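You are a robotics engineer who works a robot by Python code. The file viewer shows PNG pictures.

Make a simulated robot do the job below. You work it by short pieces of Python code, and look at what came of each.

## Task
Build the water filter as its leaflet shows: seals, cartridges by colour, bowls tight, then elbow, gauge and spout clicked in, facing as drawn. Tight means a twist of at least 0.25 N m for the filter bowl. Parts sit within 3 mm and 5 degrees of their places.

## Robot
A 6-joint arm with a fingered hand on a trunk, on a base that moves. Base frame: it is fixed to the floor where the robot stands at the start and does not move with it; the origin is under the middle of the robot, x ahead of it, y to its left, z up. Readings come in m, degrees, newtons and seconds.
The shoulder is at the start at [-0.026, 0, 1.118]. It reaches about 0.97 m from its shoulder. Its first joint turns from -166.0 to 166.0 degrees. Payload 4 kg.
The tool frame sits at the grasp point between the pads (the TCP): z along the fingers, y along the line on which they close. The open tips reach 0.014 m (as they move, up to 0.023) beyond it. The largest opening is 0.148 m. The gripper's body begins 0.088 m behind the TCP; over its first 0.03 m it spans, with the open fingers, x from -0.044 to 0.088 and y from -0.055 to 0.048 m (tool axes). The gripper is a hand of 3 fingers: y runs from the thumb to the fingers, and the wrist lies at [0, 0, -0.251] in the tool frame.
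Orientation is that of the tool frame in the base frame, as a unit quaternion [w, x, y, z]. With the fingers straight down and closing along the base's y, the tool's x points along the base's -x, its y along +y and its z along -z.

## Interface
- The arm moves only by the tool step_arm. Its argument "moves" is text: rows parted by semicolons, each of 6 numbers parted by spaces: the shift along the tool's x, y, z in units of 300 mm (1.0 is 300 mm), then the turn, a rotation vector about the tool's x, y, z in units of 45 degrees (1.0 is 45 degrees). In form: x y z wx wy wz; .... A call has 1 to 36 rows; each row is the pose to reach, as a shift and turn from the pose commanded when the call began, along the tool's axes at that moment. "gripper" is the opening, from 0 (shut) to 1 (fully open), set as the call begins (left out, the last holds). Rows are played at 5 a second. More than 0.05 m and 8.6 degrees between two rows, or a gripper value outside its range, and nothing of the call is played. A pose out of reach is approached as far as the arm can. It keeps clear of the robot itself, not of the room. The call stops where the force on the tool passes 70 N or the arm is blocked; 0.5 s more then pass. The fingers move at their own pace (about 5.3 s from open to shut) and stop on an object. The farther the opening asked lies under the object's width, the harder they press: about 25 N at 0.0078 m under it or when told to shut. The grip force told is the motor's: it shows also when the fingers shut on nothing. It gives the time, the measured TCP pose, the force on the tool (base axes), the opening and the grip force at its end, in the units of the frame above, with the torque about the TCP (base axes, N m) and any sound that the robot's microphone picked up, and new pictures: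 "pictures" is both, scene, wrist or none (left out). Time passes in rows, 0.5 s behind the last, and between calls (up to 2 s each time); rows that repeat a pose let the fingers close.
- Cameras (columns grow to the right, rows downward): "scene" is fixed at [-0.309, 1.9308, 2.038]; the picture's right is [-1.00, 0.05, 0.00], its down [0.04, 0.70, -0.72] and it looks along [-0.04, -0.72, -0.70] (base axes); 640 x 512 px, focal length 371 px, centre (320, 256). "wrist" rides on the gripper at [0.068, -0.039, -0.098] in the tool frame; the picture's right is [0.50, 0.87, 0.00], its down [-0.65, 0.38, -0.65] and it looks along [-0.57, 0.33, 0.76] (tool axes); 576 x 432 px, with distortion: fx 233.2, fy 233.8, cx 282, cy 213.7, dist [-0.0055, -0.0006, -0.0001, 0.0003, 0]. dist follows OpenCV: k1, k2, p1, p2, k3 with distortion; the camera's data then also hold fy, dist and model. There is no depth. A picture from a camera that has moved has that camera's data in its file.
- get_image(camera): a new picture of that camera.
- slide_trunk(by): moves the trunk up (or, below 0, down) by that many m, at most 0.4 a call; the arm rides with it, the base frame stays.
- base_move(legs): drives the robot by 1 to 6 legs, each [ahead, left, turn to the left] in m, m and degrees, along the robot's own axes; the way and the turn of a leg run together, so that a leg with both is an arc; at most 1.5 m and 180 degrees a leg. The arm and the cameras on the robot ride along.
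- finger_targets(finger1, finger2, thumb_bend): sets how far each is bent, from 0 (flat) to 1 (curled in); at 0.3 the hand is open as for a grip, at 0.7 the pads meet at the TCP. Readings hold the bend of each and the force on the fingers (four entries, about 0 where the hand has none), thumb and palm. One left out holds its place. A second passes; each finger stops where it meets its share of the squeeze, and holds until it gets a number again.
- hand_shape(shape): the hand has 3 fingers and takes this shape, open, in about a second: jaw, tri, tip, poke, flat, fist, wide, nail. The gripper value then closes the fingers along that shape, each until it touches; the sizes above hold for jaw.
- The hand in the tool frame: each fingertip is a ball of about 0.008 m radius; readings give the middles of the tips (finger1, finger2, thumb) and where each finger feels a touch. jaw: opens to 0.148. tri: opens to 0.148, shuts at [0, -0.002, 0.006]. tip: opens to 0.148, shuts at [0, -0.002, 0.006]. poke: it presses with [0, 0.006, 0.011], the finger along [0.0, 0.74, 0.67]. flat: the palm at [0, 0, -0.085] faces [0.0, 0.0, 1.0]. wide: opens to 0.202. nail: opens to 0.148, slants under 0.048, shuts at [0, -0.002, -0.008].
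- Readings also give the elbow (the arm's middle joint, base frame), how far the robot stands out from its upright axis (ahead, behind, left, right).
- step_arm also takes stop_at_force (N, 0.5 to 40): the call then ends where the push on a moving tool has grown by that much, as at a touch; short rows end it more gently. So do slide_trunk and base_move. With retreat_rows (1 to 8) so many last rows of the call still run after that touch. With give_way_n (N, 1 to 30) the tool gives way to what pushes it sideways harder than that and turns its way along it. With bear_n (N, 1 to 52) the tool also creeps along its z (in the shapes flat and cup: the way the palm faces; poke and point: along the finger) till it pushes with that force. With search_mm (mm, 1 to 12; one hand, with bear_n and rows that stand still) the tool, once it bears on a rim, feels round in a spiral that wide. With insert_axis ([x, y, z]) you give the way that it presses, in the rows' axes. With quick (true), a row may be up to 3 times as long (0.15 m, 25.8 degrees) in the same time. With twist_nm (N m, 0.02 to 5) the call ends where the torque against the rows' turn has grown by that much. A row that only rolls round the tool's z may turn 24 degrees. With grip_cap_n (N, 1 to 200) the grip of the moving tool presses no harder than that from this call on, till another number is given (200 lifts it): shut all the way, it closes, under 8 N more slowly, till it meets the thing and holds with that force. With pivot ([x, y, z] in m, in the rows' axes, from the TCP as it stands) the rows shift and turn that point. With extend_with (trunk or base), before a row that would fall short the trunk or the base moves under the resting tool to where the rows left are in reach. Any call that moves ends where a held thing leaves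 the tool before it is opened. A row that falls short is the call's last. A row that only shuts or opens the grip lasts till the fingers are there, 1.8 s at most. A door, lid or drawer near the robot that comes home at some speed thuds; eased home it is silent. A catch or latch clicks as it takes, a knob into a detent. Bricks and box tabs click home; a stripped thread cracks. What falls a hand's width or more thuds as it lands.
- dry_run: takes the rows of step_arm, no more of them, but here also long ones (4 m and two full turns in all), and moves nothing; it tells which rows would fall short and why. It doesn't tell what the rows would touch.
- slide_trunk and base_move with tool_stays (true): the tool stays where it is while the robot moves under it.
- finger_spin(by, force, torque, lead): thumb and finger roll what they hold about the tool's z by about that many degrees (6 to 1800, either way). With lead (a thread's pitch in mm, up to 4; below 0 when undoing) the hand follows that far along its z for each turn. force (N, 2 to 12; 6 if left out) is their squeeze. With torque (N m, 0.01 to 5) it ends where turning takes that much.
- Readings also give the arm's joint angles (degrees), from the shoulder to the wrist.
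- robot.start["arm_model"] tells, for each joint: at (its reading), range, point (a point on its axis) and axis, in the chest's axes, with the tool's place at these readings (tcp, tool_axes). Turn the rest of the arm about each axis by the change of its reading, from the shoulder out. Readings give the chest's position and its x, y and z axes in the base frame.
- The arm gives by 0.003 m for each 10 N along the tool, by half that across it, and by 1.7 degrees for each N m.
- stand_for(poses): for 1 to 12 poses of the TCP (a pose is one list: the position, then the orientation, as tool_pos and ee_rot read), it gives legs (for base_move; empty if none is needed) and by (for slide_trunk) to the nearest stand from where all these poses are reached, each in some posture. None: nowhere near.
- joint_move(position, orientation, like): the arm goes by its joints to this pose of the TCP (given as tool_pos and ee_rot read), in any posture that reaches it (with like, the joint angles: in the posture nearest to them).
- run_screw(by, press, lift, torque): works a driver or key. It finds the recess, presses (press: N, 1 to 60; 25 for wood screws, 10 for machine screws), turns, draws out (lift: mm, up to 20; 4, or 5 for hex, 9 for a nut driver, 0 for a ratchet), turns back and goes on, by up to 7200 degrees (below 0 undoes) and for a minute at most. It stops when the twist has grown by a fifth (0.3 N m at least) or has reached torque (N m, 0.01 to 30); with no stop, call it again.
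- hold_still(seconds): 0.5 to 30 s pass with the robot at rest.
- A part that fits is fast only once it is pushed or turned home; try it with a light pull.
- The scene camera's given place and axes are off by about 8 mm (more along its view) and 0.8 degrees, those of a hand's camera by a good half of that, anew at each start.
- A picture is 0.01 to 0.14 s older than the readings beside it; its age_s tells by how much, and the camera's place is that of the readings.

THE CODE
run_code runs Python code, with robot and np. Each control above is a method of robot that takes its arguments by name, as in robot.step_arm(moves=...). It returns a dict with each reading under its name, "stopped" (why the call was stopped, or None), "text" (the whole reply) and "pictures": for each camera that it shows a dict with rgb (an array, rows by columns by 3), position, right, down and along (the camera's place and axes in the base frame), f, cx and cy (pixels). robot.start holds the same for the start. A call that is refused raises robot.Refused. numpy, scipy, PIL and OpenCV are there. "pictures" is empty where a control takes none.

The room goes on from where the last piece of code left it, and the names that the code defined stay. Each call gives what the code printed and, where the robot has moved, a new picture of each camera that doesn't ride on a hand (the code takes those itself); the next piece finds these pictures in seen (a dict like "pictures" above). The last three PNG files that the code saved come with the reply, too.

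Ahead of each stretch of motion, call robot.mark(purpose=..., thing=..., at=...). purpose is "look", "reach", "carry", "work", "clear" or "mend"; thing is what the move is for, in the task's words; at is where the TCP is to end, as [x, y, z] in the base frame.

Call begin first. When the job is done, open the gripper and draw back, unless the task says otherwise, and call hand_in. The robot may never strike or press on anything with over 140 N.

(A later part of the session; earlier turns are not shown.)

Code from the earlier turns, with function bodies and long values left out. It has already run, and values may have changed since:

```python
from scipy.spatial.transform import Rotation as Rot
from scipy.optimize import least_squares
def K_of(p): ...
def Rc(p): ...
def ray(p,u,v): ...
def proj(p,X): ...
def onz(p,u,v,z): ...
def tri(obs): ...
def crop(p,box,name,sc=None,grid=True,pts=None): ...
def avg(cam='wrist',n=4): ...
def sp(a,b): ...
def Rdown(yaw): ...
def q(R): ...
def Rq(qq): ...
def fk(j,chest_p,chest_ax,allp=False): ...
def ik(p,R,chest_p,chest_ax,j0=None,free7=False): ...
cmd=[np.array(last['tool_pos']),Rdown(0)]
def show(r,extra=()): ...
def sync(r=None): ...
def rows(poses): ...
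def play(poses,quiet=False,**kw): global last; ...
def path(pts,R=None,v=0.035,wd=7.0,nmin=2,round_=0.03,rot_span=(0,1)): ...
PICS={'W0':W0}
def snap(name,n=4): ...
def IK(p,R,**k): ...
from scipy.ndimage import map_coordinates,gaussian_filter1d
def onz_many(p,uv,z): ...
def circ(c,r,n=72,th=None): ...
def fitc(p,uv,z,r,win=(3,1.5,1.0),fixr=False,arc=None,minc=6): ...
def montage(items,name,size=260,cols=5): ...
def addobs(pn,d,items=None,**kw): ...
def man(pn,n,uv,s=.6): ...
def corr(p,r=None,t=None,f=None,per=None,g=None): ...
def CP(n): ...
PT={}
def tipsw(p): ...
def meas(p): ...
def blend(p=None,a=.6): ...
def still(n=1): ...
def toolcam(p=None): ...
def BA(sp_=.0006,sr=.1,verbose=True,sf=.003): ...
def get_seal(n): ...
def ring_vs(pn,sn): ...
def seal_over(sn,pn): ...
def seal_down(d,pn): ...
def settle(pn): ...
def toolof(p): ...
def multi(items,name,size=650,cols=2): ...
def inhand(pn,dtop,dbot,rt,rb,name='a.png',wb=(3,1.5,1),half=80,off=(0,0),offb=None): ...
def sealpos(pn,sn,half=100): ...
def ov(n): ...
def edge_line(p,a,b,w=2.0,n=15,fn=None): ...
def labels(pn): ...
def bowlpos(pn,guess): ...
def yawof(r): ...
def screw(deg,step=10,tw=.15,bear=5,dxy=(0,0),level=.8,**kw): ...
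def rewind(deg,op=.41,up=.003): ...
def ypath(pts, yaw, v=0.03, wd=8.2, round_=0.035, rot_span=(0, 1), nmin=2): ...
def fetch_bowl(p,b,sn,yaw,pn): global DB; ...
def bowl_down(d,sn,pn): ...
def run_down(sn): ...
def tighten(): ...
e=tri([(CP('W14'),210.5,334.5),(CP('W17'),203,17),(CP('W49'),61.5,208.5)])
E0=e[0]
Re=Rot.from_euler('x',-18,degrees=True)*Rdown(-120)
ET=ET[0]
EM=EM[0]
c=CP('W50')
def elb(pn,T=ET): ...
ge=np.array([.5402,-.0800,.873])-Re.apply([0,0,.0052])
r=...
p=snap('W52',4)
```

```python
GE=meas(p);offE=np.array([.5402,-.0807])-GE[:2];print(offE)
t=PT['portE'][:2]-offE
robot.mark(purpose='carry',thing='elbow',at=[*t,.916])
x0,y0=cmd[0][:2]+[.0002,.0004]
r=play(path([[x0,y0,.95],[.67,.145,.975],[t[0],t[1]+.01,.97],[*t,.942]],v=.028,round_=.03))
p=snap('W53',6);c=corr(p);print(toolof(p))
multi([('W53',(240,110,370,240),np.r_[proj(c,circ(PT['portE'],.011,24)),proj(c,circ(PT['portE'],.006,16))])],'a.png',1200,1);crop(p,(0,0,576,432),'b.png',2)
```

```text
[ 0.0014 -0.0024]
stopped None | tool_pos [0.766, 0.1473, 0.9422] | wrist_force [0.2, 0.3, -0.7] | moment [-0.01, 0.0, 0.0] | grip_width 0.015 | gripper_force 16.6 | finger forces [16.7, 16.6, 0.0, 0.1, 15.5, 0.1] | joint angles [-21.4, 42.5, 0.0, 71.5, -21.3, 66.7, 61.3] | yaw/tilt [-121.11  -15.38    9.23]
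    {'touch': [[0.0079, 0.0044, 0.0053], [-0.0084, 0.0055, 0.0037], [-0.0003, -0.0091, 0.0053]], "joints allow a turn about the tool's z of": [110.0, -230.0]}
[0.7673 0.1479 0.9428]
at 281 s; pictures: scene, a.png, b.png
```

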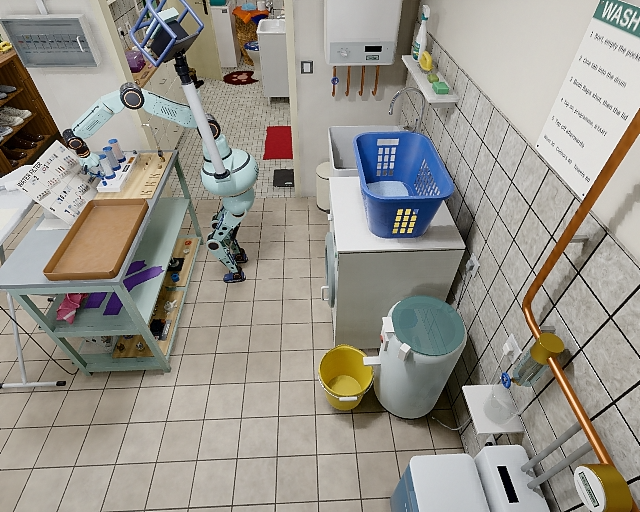

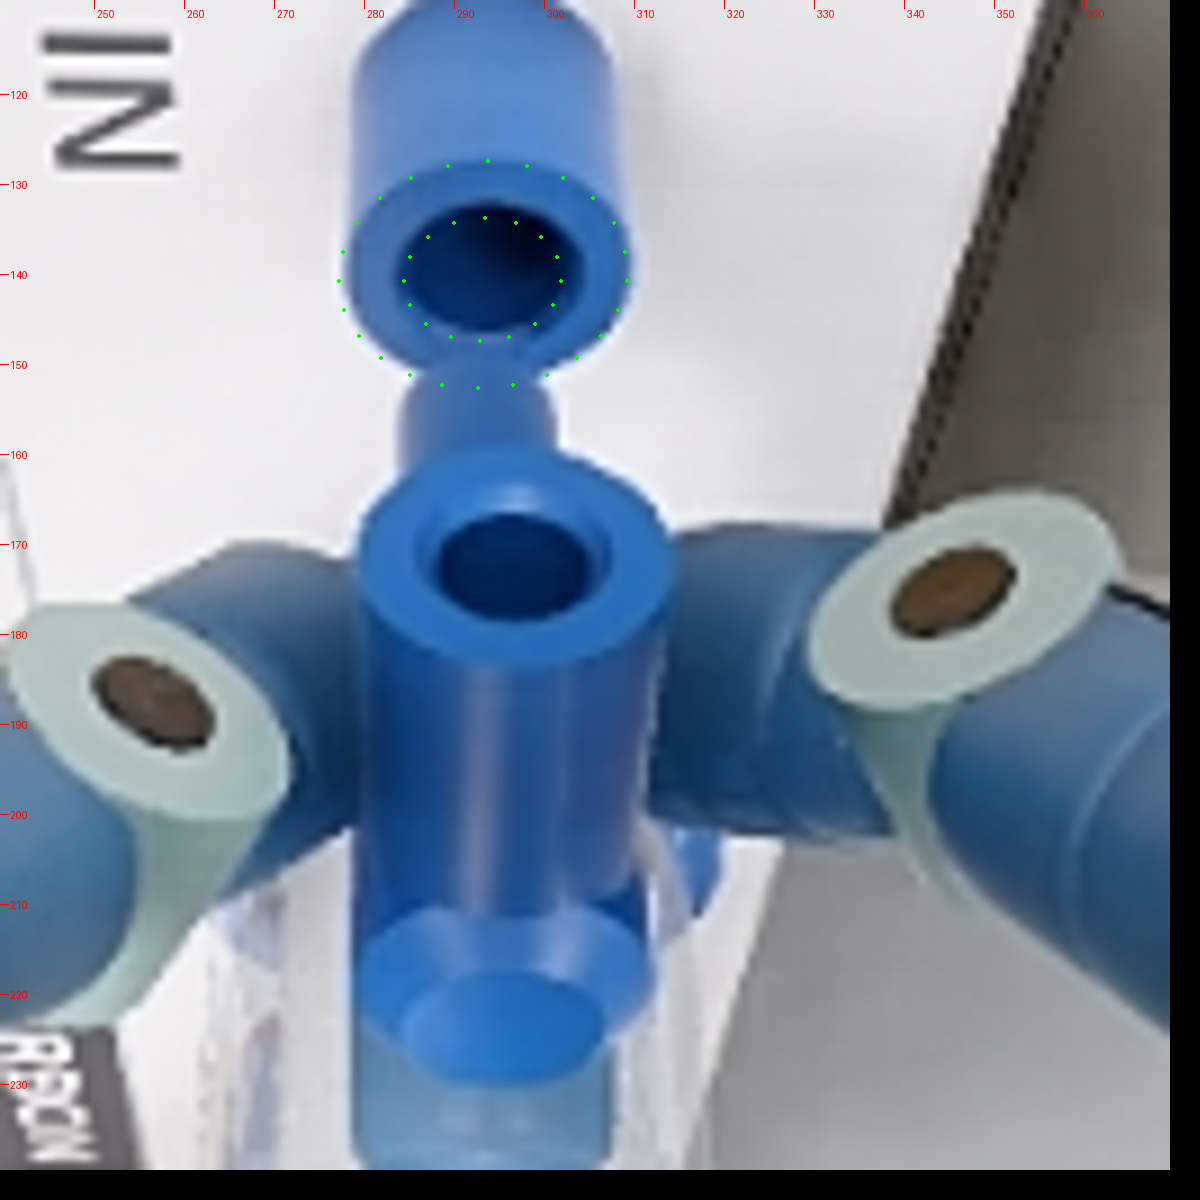

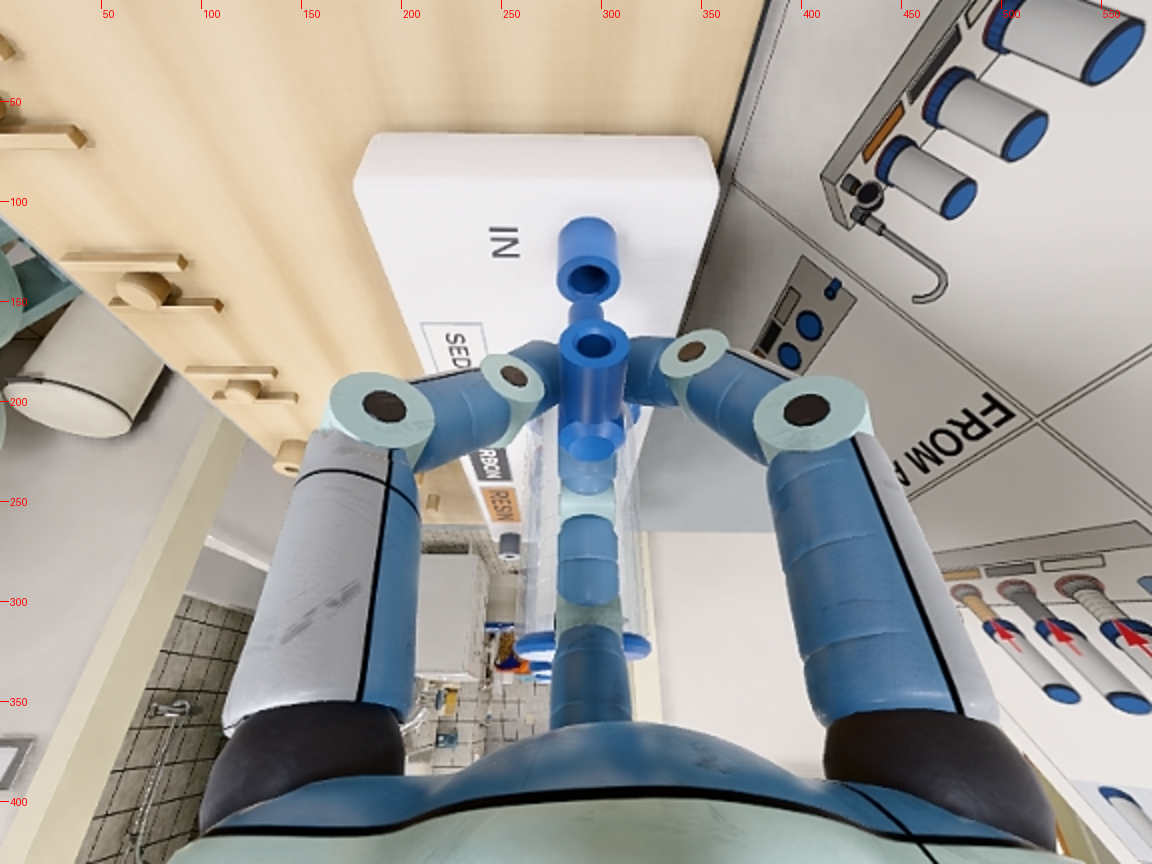

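```python
def edges_along(p,U,T,w,minc=3):
    img=p['rgb'].astype(float);N=np.c_[T[:,1],-T[:,0]];N/=np.linalg.norm(N,axis=1)[:,None];ts=np.arange(-w-1,w+1.01,.1)
    P=U[:,None,:]+ts[None,:,None]*N[:,None,:]
    v=np.array([map_coordinates(img[...,k],[P[...,1],P[...,0]],order=1) for k in range(3)])
    g=np.linalg.norm(gaussian_filter1d(v,5,axis=2,order=1,mode='nearest'),axis=0)*10;g[:,np.abs(ts)>w]=0;i=g.argmax(1)
    ok=(g.max(1)>minc)&(np.abs(ts[i])<w-.05);return U+ts[i][:,None]*N,N,ok
def modelfit(p,model,x0,sig,wins=(2.5,1.5,1,1)):
    x0=np.array(x0,float);sig=np.array(sig,float);x=x0.copy()
    for w in wins:
        U=proj(p,model(x,0));T=proj(p,model(x,.01))-U;E,N,ok=edges_along(p,U,T,w)
        def f(y):
            e=((proj(p,model(y,0))-E)*N).sum(1)[ok]/.4
            return np.r_[np.sign(e)*np.sqrt(np.log1p(e*e)),(y-x0)/sig]
        s=least_squares(f,x,x_scale=sig);x=s.x
    return x,np.sqrt(np.diag(np.linalg.inv(s.jac.T@s.jac))),proj(p,model(x,0))
def elbow_model(x,e):
    # x: top centre(3), rotvec deg(3), arm len, arm drop, arm r, top r, body r, chamfer
    a=np.radians(np.arange(0,360,8))+e;L,D,ra,rt,rb,ch=x[6:12]
    M=np.c_[ra*np.cos(a),L+0*a,-D+ra*np.sin(a)]
    b=np.radians(np.arange(0,360,12))+e;Tp=np.c_[rt*np.cos(b),rt*np.sin(b),0*b]
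    b=np.radians(np.r_[0:60:8,120:181:8])+e;Sh=np.c_[rb*np.cos(b),rb*np.sin(b),0*b-ch]
    return x[:3]+Rot.from_rotvec(np.radians(x[3:6])).apply(np.r_[M,Tp,Sh])
c1=corr(PICS['W51']);T1=onz(c1,295,223.5,.8915)
x1,s1,U1=modelfit(c1,elbow_model,[*T1,0,0,-.7,.028,.010,.008,.006,.009,.003],[.002,.002,.0002,.1,.1,3,.001,.001,.0005,.0005,.0005,.0005]);print(x1,s1,x1[:3]-toolof(PICS['W51']))
c=corr(PICS['W53']);T2=onz(c,295.5,224,x1[2]-toolof(PICS['W51'])[2]+toolof(p)[2]+.001)
x2,s2,U2=modelfit(c,elbow_model,[*T2,-5.5,0,0,*x1[6:]],[.002,.002,.001,5,1,3]+[1e-5]*6);print(x2,s2,x2[:3]-toolof(p))
for Ls in(.052,.055,.058):
    print(Ls,x2[:3]+Rot.from_rotvec(np.radians(x2[3:6])).apply([0,0,-Ls]),onz(c,292.5,148,x2[2]-Ls)-[0,.005,0])
fp=fitc(c,(293.5,139.5),PT['portE'][2],.011,win=(2,1,1));print('port',fp['c'],fp['r'])
multi([('W51',(255,150,336,240),U1),('W53',(255,140,345,240),U2)],'a.png')
```

```text
[ 0.5386 -0.08    0.8915 -0.0015 -0.0053 -0.729   0.028   0.01    0.008   0.006   0.0089  0.0032] [0.0001 0.0004 0.0002 0.0986 0.0991 0.217  0.0007 0.0006 0.0001 0.0001 0.0001 0.0002] [ 0.0005 -0.0008  0.0139]
[ 0.7675  0.1485  0.9578 -5.7653  0.5225  0.5602  0.028   0.01    0.008   0.006   0.0089  0.0032] [0.0001 0.0002 0.0002 0.2266 0.6116 0.2899 0.     0.     0.     0.     0.     0.    ] [0.0002 0.0006 0.015 ]
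0.052 [0.7671 0.1433 0.906 ] [0.7668 0.1472 0.9058]
0.055 [0.7671 0.143  0.903 ] [0.767  0.1444 0.9028]
0.058 [0.767  0.1427 0.9001] [0.7671 0.1416 0.8998]
port [0.7682 0.1447 0.8904] 0.010925533946356782
at 281 s; pictures: a.png
```

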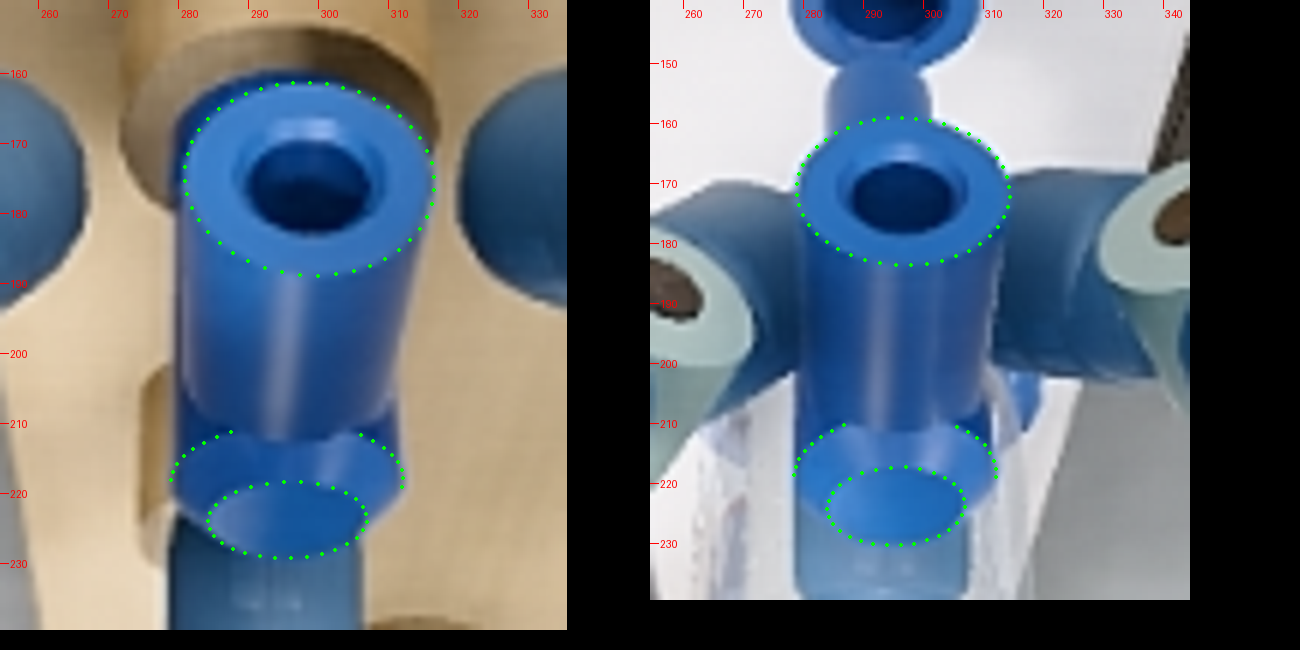

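```python
Rp=Rot.from_rotvec(np.radians([x2[3],.4,x2[5]]));Cc=Rot.from_euler('z',-.7,degrees=True)*Rp.inv()
tip=np.array([.767,.1433,.902]);m=toolof(p)
new=np.array([.7682,.1447,.8935])+Cc.apply(m-tip)
cmd[0]=m.copy()
r=play(path([new],Cc*cmd[1],v=.004,wd=2.5))
p=snap('W54',6);c=corr(p);print(toolof(p),new)
T2=toolof(p)+Cc.apply(x2[:3]-m)
x3,s3,U3=modelfit(c,elbow_model,[*T2,0,0,-.7,*x1[6:]],[.002,.002,.001,5,1,3]+[1e-5]*6);print(x3[:6])
fp=fitc(c,proj(c,PT['portE'])[0],PT['portE'][2],.011,win=(2,1,1),arc=[(-20,200)]);print('port',fp['c'],fp['r'])
multi([('W54',(240,110,370,240),np.r_[U3,proj(c,circ(fp['c'],.011,24))])],'a.png',1000,1)
```

```text
stopped None | tool_pos [0.7663, 0.1447, 0.9349] | wrist_force [-1.0, -0.6, -0.3] | moment [-0.04, -0.03, -0.01] | grip_width 0.015 | gripper_force 17.8 | finger forces [16.7, 16.6, 0.0, 0.1, 15.5, 0.0] | joint angles [-19.0, 41.2, 0.0, 74.3, -16.1, 61.9, 58.3] | yaw/tilt [-121.67  -10.47    6.27]
    {'touch': [[0.0079, 0.0051, 0.0055], [-0.0081, 0.0047, 0.0043], [0.0001, -0.0089, 0.0063]], "joints allow a turn about the tool's z of": [110.0, -230.0]}
[0.7677 0.1451 0.9347] [0.7683 0.1452 0.9346]
[ 0.7682  0.1443  0.9497 -0.1835  0.4023 -0.5561]
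port [0.7682 0.1433 0.8904] 0.011076310286407837
at 282 s; pictures: scene, a.png
```

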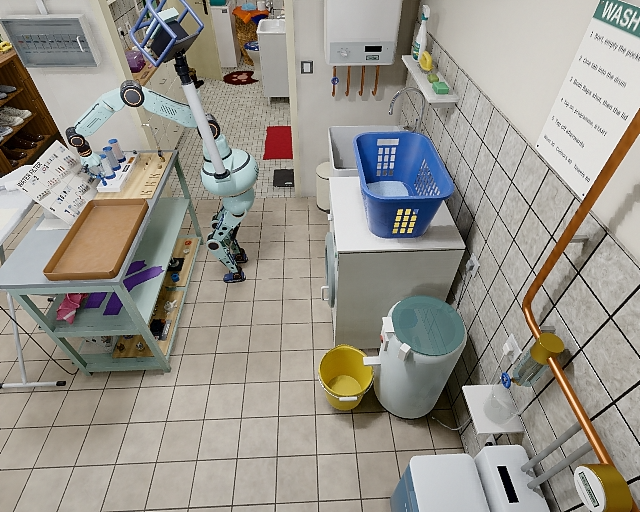

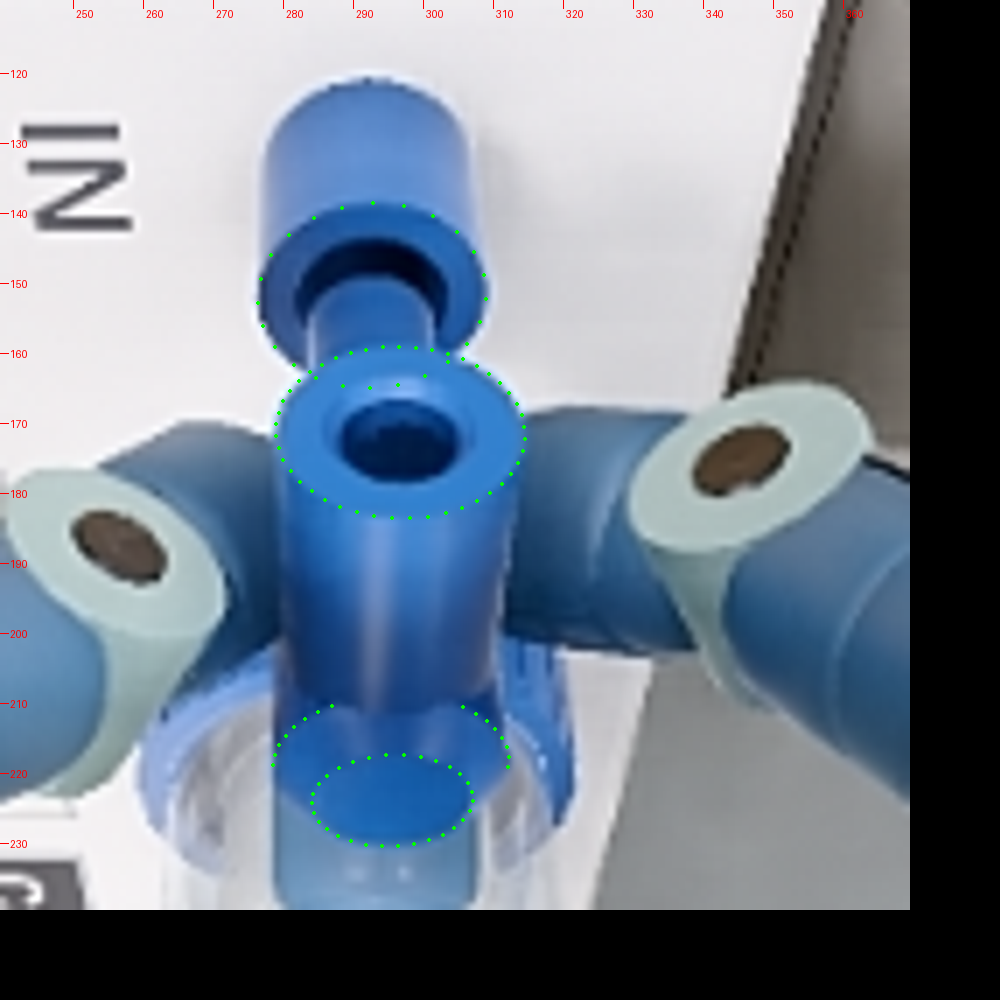

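```python
t=cmd[0][:2]+[.0002,-.0006]
robot.mark(purpose='work',thing='elbow',at=[*t,.914])
r=play(path([[*t,.933],[*t,.908]],v=.003),stop_at_force=18)
p=snap('W55',4);c=corr(p);print(toolof(p))
x4,s4,U4=modelfit(c,elbow_model,[*(toolof(p)+x3[:3]-toolof(PICS['W54'])),0,0,-.7,*x1[6:]],[.002,.002,.002,5,1,3]+[1e-5]*6,wins=(4,2.5,1.5,1));print(x4[:6])
multi([('W55',(240,110,370,240),U4)],'a.png',1000,1)
```

```text
stopped None | tool_pos [0.7676, 0.1449, 0.914] | wrist_force [-1.2, 1.9, 15.2] | moment [-0.02, 0.04, -0.01] | grip_width 0.0158 | gripper_force 25.0 | finger forces [26.7, 24.5, 0.0, 0.0, 25.2, 0.0] | joint angles [-19.0, 43.0, 0.0, 74.8, -16.5, 59.5, 59.1] | yaw/tilt [-121.58  -10.13    6.59]
    {'touch': [[0.0083, 0.0047, 0.0057], [-0.0079, 0.0049, 0.004], [-0.0006, -0.0083, 0.0048]], "joints allow a turn about the tool's z of": [110.0, -230.0], 'heard': 'snap'}
[0.7677 0.1468 0.9119]
[ 0.7678  0.1453  0.9283 -0.189  -0.304  -0.3052]
at 285 s; pictures: scene, a.png
```

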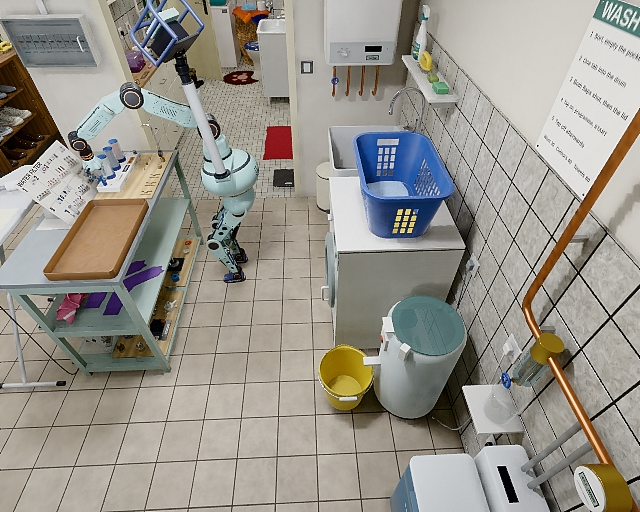

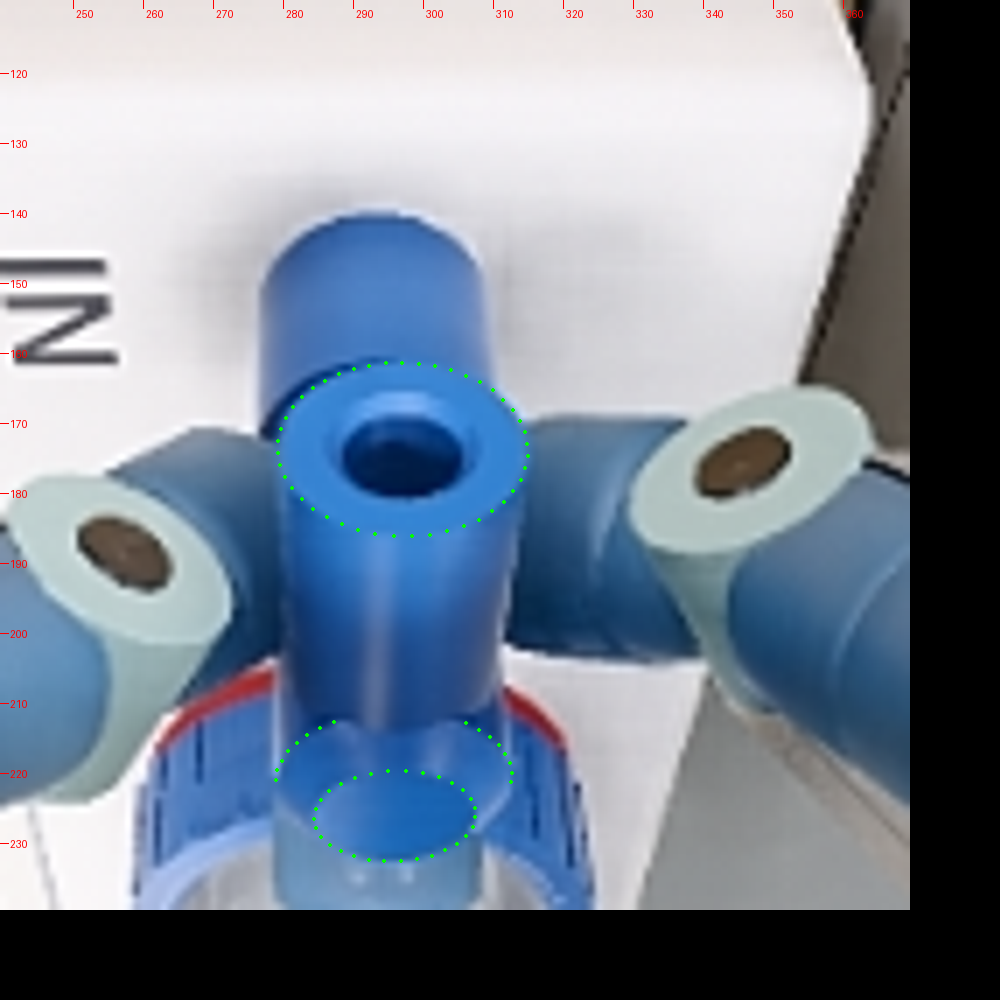

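```python
r=play([(np.array([*t,z]),cmd[1]) for z in(.912,.915,.916,.916,.916)])
p=snap('W56',4);c=corr(p)
x5,s5,U5=modelfit(c,elbow_model,[*x4[:3],0,0,-.7,*x1[6:]],[.002,.002,.002,5,1,3]+[1e-5]*6,wins=(4,2.5,1.5,1));print(x5[:6])
```

```text
stopped None | tool_pos [0.7674, 0.1449, 0.9153] | wrist_force [-0.6, 1.5, -5.4] | moment [0.05, -0.01, -0.01] | grip_width 0.0156 | gripper_force 24.9 | finger forces [24.0, 22.3, 0.1, 0.0, 22.3, 0.0] | joint angles [-19.0, 42.8, 0.0, 74.8, -16.3, 59.8, 58.9] | yaw/tilt [-121.51  -10.38    6.32]
    {'mean force': [0.66, 0.88, -4.46], 'touch': [[0.0081, 0.0054, 0.0062], [-0.0078, 0.0047, 0.0036], [-0.0002, -0.0095, 0.005]], "joints allow a turn about the tool's z of": [110.0, -230.0]}
[ 0.7656  0.1449  0.9292  0.0452 -0.5238 -0.1186]
at 286 s; pictures: scene
```

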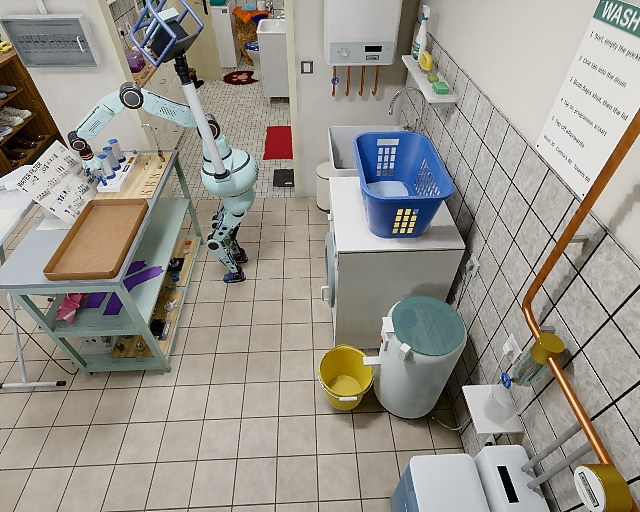

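```python
robot.mark(purpose='clear',thing='elbow',at=[t[0],t[1]+.01,.965])
ps=[(np.array([t[0],t[1]+dy,.9142]),cmd[1]) for dy in(0,.0005,.001,.002)]
r=play(ps+[(np.array([t[0],t[1]+dy,z]),cmd[1]) for dy,z in((.002,.92),(.002,.93),(.002,.942),(.005,.955),(.01,.965))],gripper=0.21)
p=snap('W57',6)
G0=np.array([.5400,-.1550,.886])
robot.mark(purpose='reach',thing='gauge',at=[G0[0],G0[1],.891])
blend(p,.5)
r=play(path([[.66,.15,.99],[.545,-.12,.975],[G0[0]+.001,G0[1],.955],[G0[0]+.001,G0[1],.932]],Rdown(-30.7),v=.035,round_=.03,rot_span=(.15,.8)),gripper=0.41)
p=snap('W58',8)
multi([('W58',(245,105,353,213)),('W57',(235,80,365,210)),('W53',(400,65,472,137)),('W56',(400,85,508,193))],'a.png')
```

```text
stopped None | tool_pos [0.7662, 0.1523, 0.9653] | wrist_force [-1.1, 0.1, -1.2] | moment [0.0, 0.01, -0.01] | grip_width 0.0336 | gripper_force 0.0 | finger forces [0.0, 0.0, 0.0, 0.1, 0.1, 0.1] | joint angles [-19.9, 39.6, 0.0, 72.3, -15.6, 65.6, 58.1] | yaw/tilt [-121.51  -10.38    6.32]
    {"joints allow a turn about the tool's z of": [110.0, -230.0]}
stopped None | tool_pos [0.5401, -0.154, 0.9315] | wrist_force [-0.3, 0.1, 0.3] | moment [0.01, 0.01, -0.01] | grip_width 0.0619 | gripper_force 0.1 | finger forces [0.0, 0.1, 0.0, 0.0, 0.0, 0.1] | joint angles [24.2, 13.9, 0.0, 126.3, 6.2, 32.5, -88.3] | yaw/tilt [-30.74  -0.08   0.14]
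    {"joints allow a turn about the tool's z of": [260.0, -80.0]}
at 294 s; pictures: scene, a.png
```

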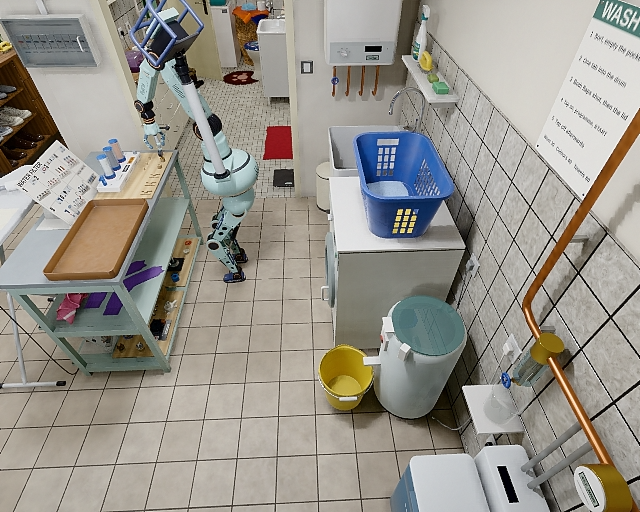

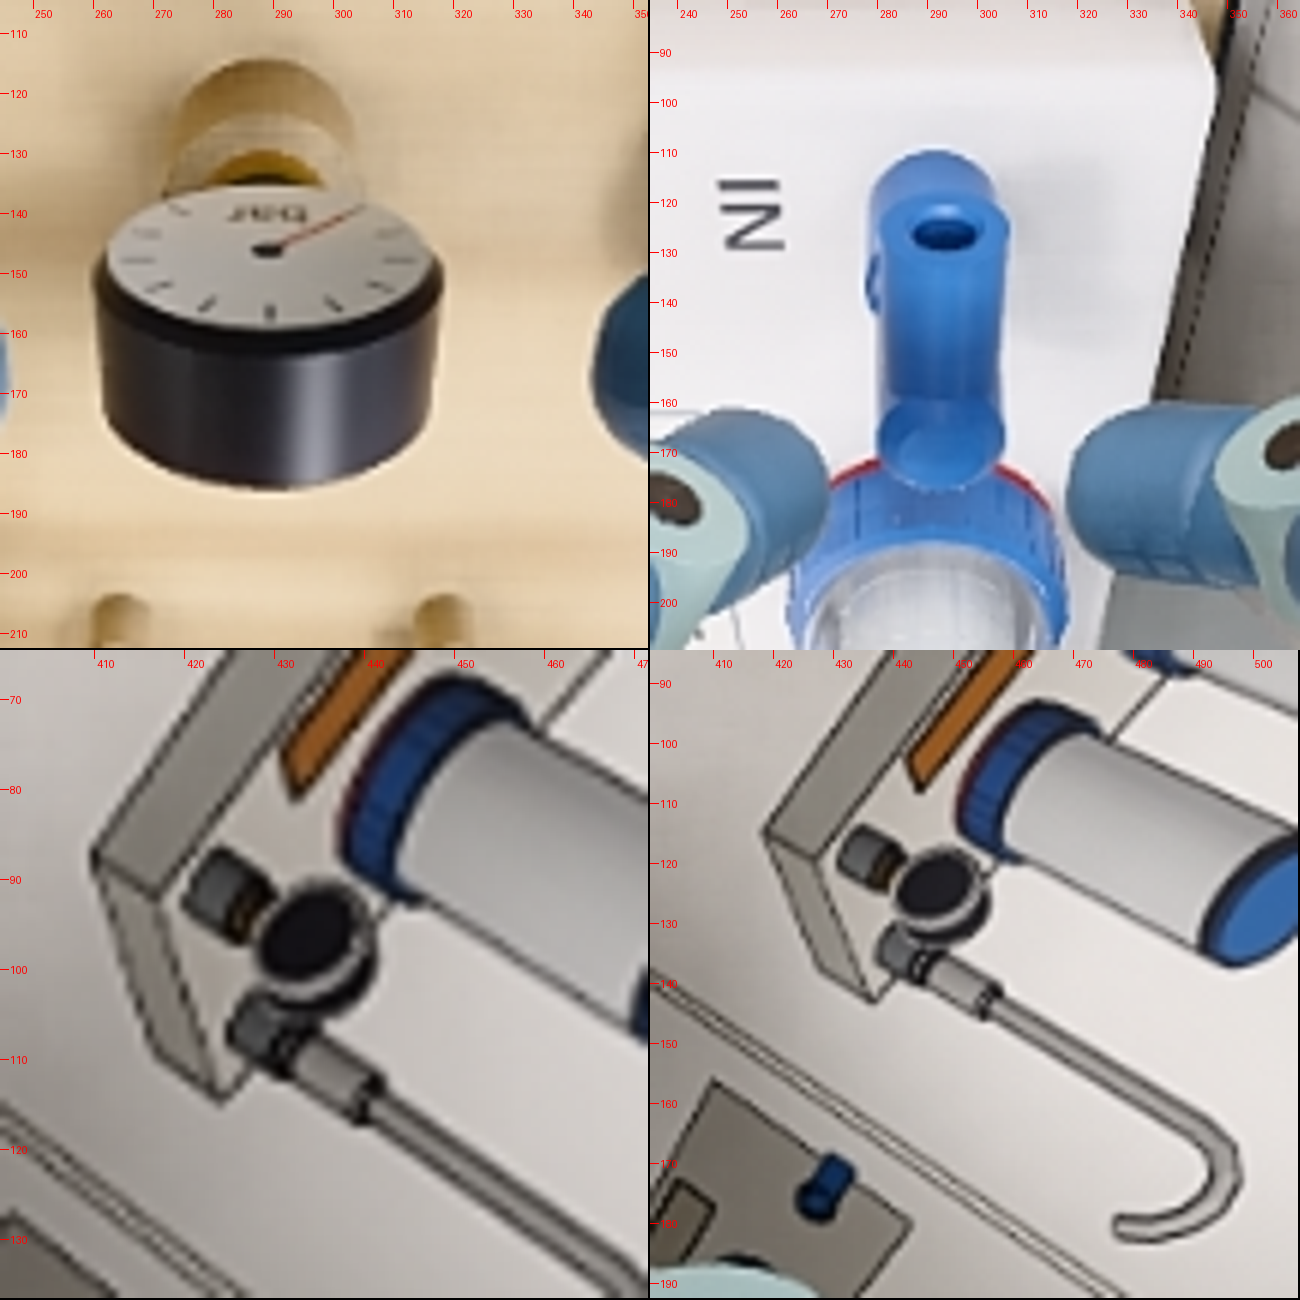

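```python
def gauge_model(x,e):
    # x: case centre(3), rotvec deg(3), dial r, half thickness, case r, chamfer
    rd,h,rc,ch=x[6:10]
    a=np.radians(np.r_[-25:206:6])+e;D=np.c_[-h+0*a,rd*np.cos(a),rd*np.sin(a)]
    b=np.radians(np.r_[15:166:6])+e;B=np.c_[h-ch+0*b,rc*np.cos(b),rc*np.sin(b)]
    return x[:3]+Rot.from_rotvec(np.radians(x[3:6])).apply(np.r_[D,B])
def gauge_wire(x):
    rd,h,rc,ch=x[6:10];a=np.radians(np.r_[0:360:12])
    P=np.concatenate([np.c_[xx+0*a,r_*np.cos(a),r_*np.sin(a)] for xx,r_ in((-h,rd),(-h+ch,rc),(h-ch,rc))])
    return x[:3]+Rot.from_rotvec(np.radians(x[3:6])).apply(P)
c=corr(p);print(toolof(p))
f=fitc(c,(288.5,129),.8312,.013,win=(3,2,1),arc=[(110,250)]);print('stand',f['c'],f['r'])
o,r_=ray(c,289,146);Gc=o+r_*(.5295-o[0])/r_[0]+[.01,0,0];print(Gc)
xg,sg,Ug=modelfit(c,gauge_model,[*Gc,0,0,-.7,.018,.01,.02,.002],[.0003,.002,.002,.1,.1,3,.001,.0005,.001,.0005]);print(xg,sg)
multi([('W58',(245,105,353,213),Ug)]+[(n,b,proj(CP(n),gauge_wire(xg))) for n,b in(('W17',(130,80,220,170)),('W35',(0,10,90,100)),('W50',(250,160,331,241)))],'a.png')
```

```text
[ 0.5399 -0.1539  0.9316]
stand [ 0.5398 -0.1561  0.8312] 0.01388166848656343
[ 0.5395 -0.1563  0.8842]
[ 0.5395 -0.1563  0.8854 -0.     -0.0002 -0.8481  0.0181  0.0103  0.0195  0.0018] [0.0003 0.0001 0.0007 0.1    0.0984 0.2825 0.0001 0.0002 0.0002 0.0004]
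at 294 s; pictures: a.png
```

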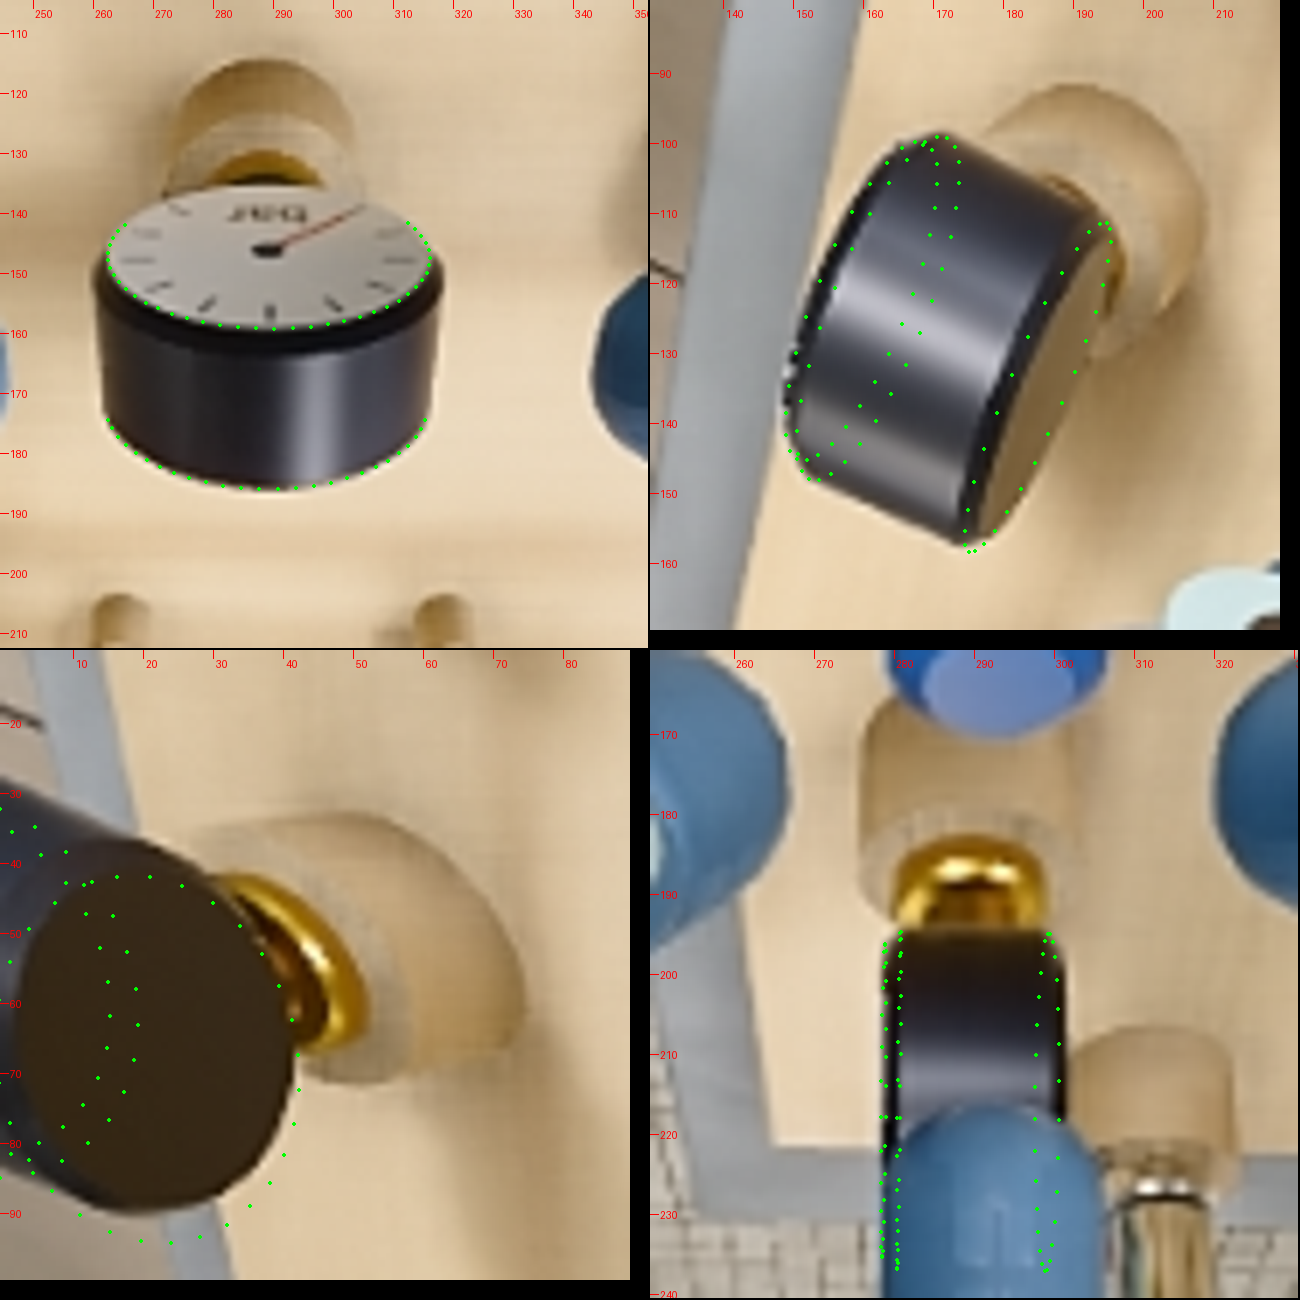

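```python
cmd[0]=toolof(p).copy();cmd[1]=Rot.from_rotvec(.8*(p['tool'][1]*cmd[1].inv()).as_rotvec())*cmd[1]
gg=np.array([.5402,-.1564,.890])
r=play(path([[gg[0],gg[1],.924],gg],Rdown(-30.8),v=.012),stop_at_force=3)
p=snap('W59',4)
if not r['stopped']:
    r=play(still(9),gripper=0,grip_cap_n=8);print(r['fingertips'])
p=snap('W60',4);multi([('W59',(230,125,360,255)),('W60',(230,125,360,255))],'a.png');print(toolof(p))
```

```text
stopped None | tool_pos [0.5415, -0.1567, 0.8901] | wrist_force [0.6, 0.0, 0.4] | moment [0.0, 0.0, 0.0] | grip_width 0.0619 | gripper_force 0.1 | finger forces [0.0, 0.0, 0.0, 0.1, 0.0, 0.1] | joint angles [24.1, 19.8, 0.0, 126.7, 7.5, 26.3, -89.8] | yaw/tilt [-30.74  -0.08   0.14]
    {"joints allow a turn about the tool's z of": [260.0, -80.0]}
stopped None | tool_pos [0.5413, -0.1568, 0.8902] | wrist_force [-0.4, -0.3, -0.6] | moment [0.01, 0.03, 0.0] | grip_width 0.036 | gripper_force 5.2 | finger forces [4.5, 4.3, 0.0, 0.0, 4.5, 0.0] | joint angles [24.1, 19.7, 0.0, 126.8, 7.4, 26.2, -89.7] | yaw/tilt [-30.63  -0.25  -0.05]
    {'mean force': [-0.14, 0.02, 0.07], 'touch': [[0.0182, 0.0115, 0.0053], [-0.0062, 0.004, 0.0054], [-0.0004, -0.0225, 0.0051]], "joints allow a turn about the tool's z of": [260.0, -80.0]}
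[[0.0244, 0.0141, 0.0049], [-0.012, 0.0072, 0.0054], [0.0005, -0.0279, 0.0049]]
[ 0.5408 -0.1572  0.8899]
at 301 s; pictures: scene, a.png
```

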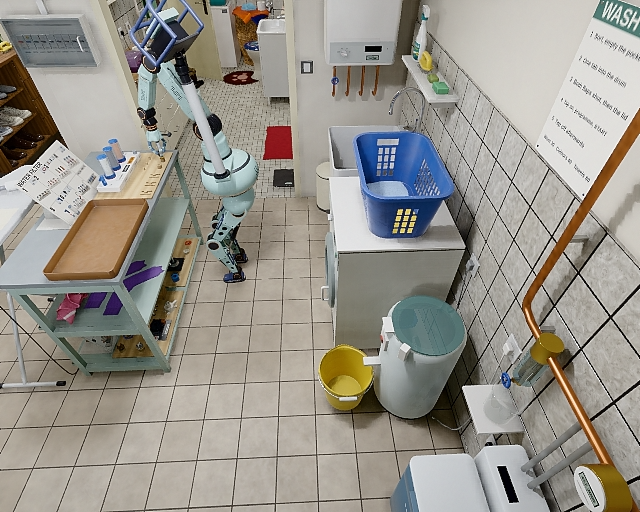

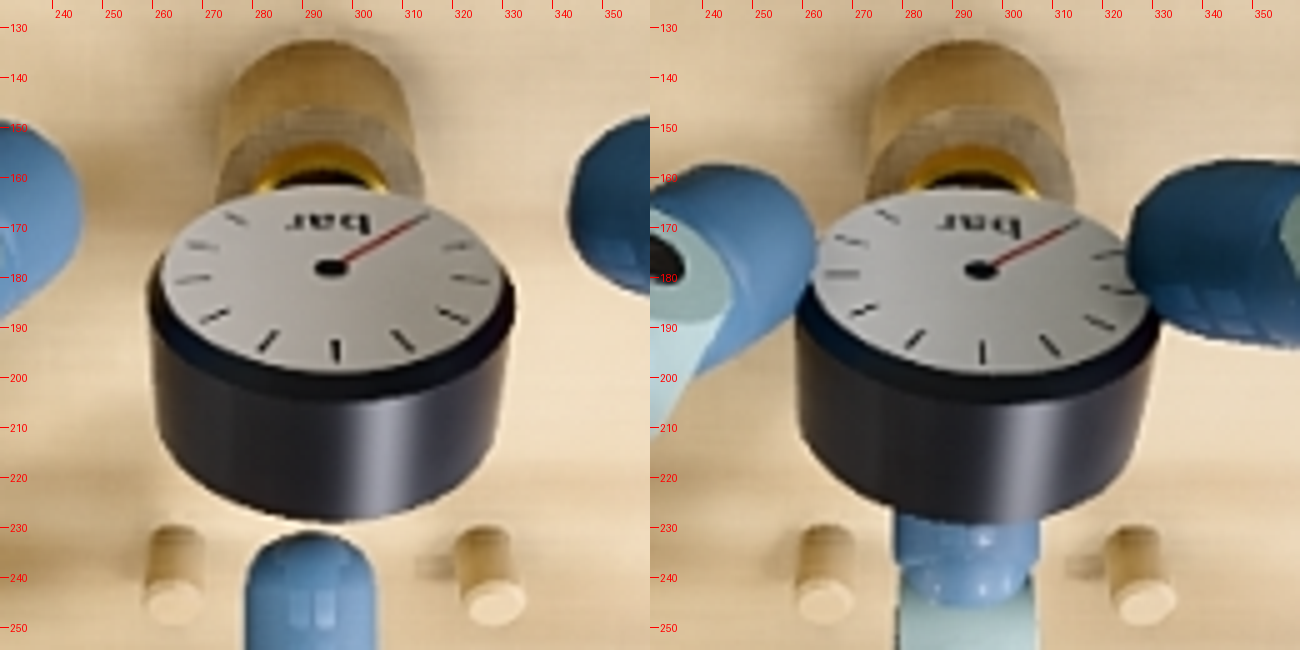

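```python
r=play(still(4),gripper=0,grip_cap_n=20);blend(p,.6)
t=PT['portG'][:2]+[.0012,-.0005]
robot.mark(purpose='carry',thing='gauge',at=[*t,.927])
x0,y0=cmd[0][:2]
r=play(path([[x0,y0,.945],[.60,-.143,.958],[.677,-.15,.958],[*t,.955]],v=.02,round_=.022))
p=snap('W61',6);c=corr(p);print(toolof(p))
def gauge_model(x,e):
    rd,h,rc,ch=x[6:10]
    a=np.radians(np.r_[25:156:5,215:326:5])+e;D=np.c_[-h+0*a,rd*np.cos(a),rd*np.sin(a)]
    b=np.radians(np.r_[15:166:6])+e;B=np.c_[h-ch+0*b,rc*np.cos(b),rc*np.sin(b)]
    return x[:3]+Rot.from_rotvec(np.radians(x[3:6])).apply(np.r_[D,B])
c0=corr(PICS['W59']);xg0,s_,U0=modelfit(c0,gauge_model,xg,[.002,.002,.0005,.1,.1,3,.0005,.0005,.0005,.0005],wins=(4,2.5,1.5,1));print(xg0,xg0[:3]-toolof(PICS['W59']))
xg1,s_,U1=modelfit(c,gauge_model,[*(toolof(p)+xg0[:3]-toolof(PICS['W59'])),0,0,-4,*xg0[6:]],[.002,.002,.002,.01,5,5]+[1e-5]*4,wins=(4,2.5,1.5,1));print(xg1[:6],s_[:6])
fp=fitc(c,proj(c,PT['portG'])[0],PT['portG'][2],.011,win=(2,1,1),arc=[(70,290)],minc=2);print('port',fp['c'],fp['r'])
multi([('W59',(230,120,360,250),U0),('W61',(230,110,360,240),np.r_[U1,proj(c,circ(fp['c'],.011,24))])],'a.png',780);crop(p,(0,0,576,432),'b.png',2)
```

```text
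stopped None | tool_pos [0.5413, -0.1569, 0.8902] | wrist_force [-0.2, 0.3, -0.3] | moment [0.0, -0.01, -0.01] | grip_width 0.0344 | gripper_force 14.1 | finger forces [11.5, 11.4, 0.0, 0.0, 11.7, 0.0] | joint angles [24.1, 19.7, 0.0, 126.8, 7.4, 26.2, -89.7] | yaw/tilt [-30.63  -0.25  -0.05]
    {'mean force': [-0.48, -0.42, -0.17], 'touch': [[0.0181, 0.0122, 0.0042], [-0.0071, 0.0047, 0.0052], [0.0002, -0.0233, 0.005]], "joints allow a turn about the tool's z of": [260.0, -80.0]}
stopped None | tool_pos [0.7054, -0.1916, 0.9535] | wrist_force [-0.4, 0.3, -0.6] | moment [0.02, -0.02, 0.0] | grip_width 0.035 | gripper_force 13.5 | finger forces [12.8, 11.7, 0.0, 0.0, 11.7, 0.0] | joint angles [20.8, 30.8, 0.0, 89.9, 3.7, 51.8, -82.1] | yaw/tilt [-30.63  -0.11   0.03]
    {'touch': [[0.0178, 0.0122, 0.0059], [-0.0067, 0.0039, 0.0056], [0.0, -0.0221, 0.0051]], "joints allow a turn about the tool's z of": [250.0, -90.0]}
[ 0.7063 -0.1921  0.9552]
[ 0.5388 -0.1566  0.8855  0.0001  0.0164 -0.6495  0.0182  0.0103  0.0198  0.0018] [-0.0021  0.0003 -0.0042]
[ 0.7049 -0.1922  0.9515  0.      0.5874 -5.1893] [0.0002 0.0001 0.0002 0.01   0.1796 0.232 ]
port [ 0.707  -0.1922  0.8896] 0.011063534673251494
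at 305 s; pictures: scene, a.png, b.png
```

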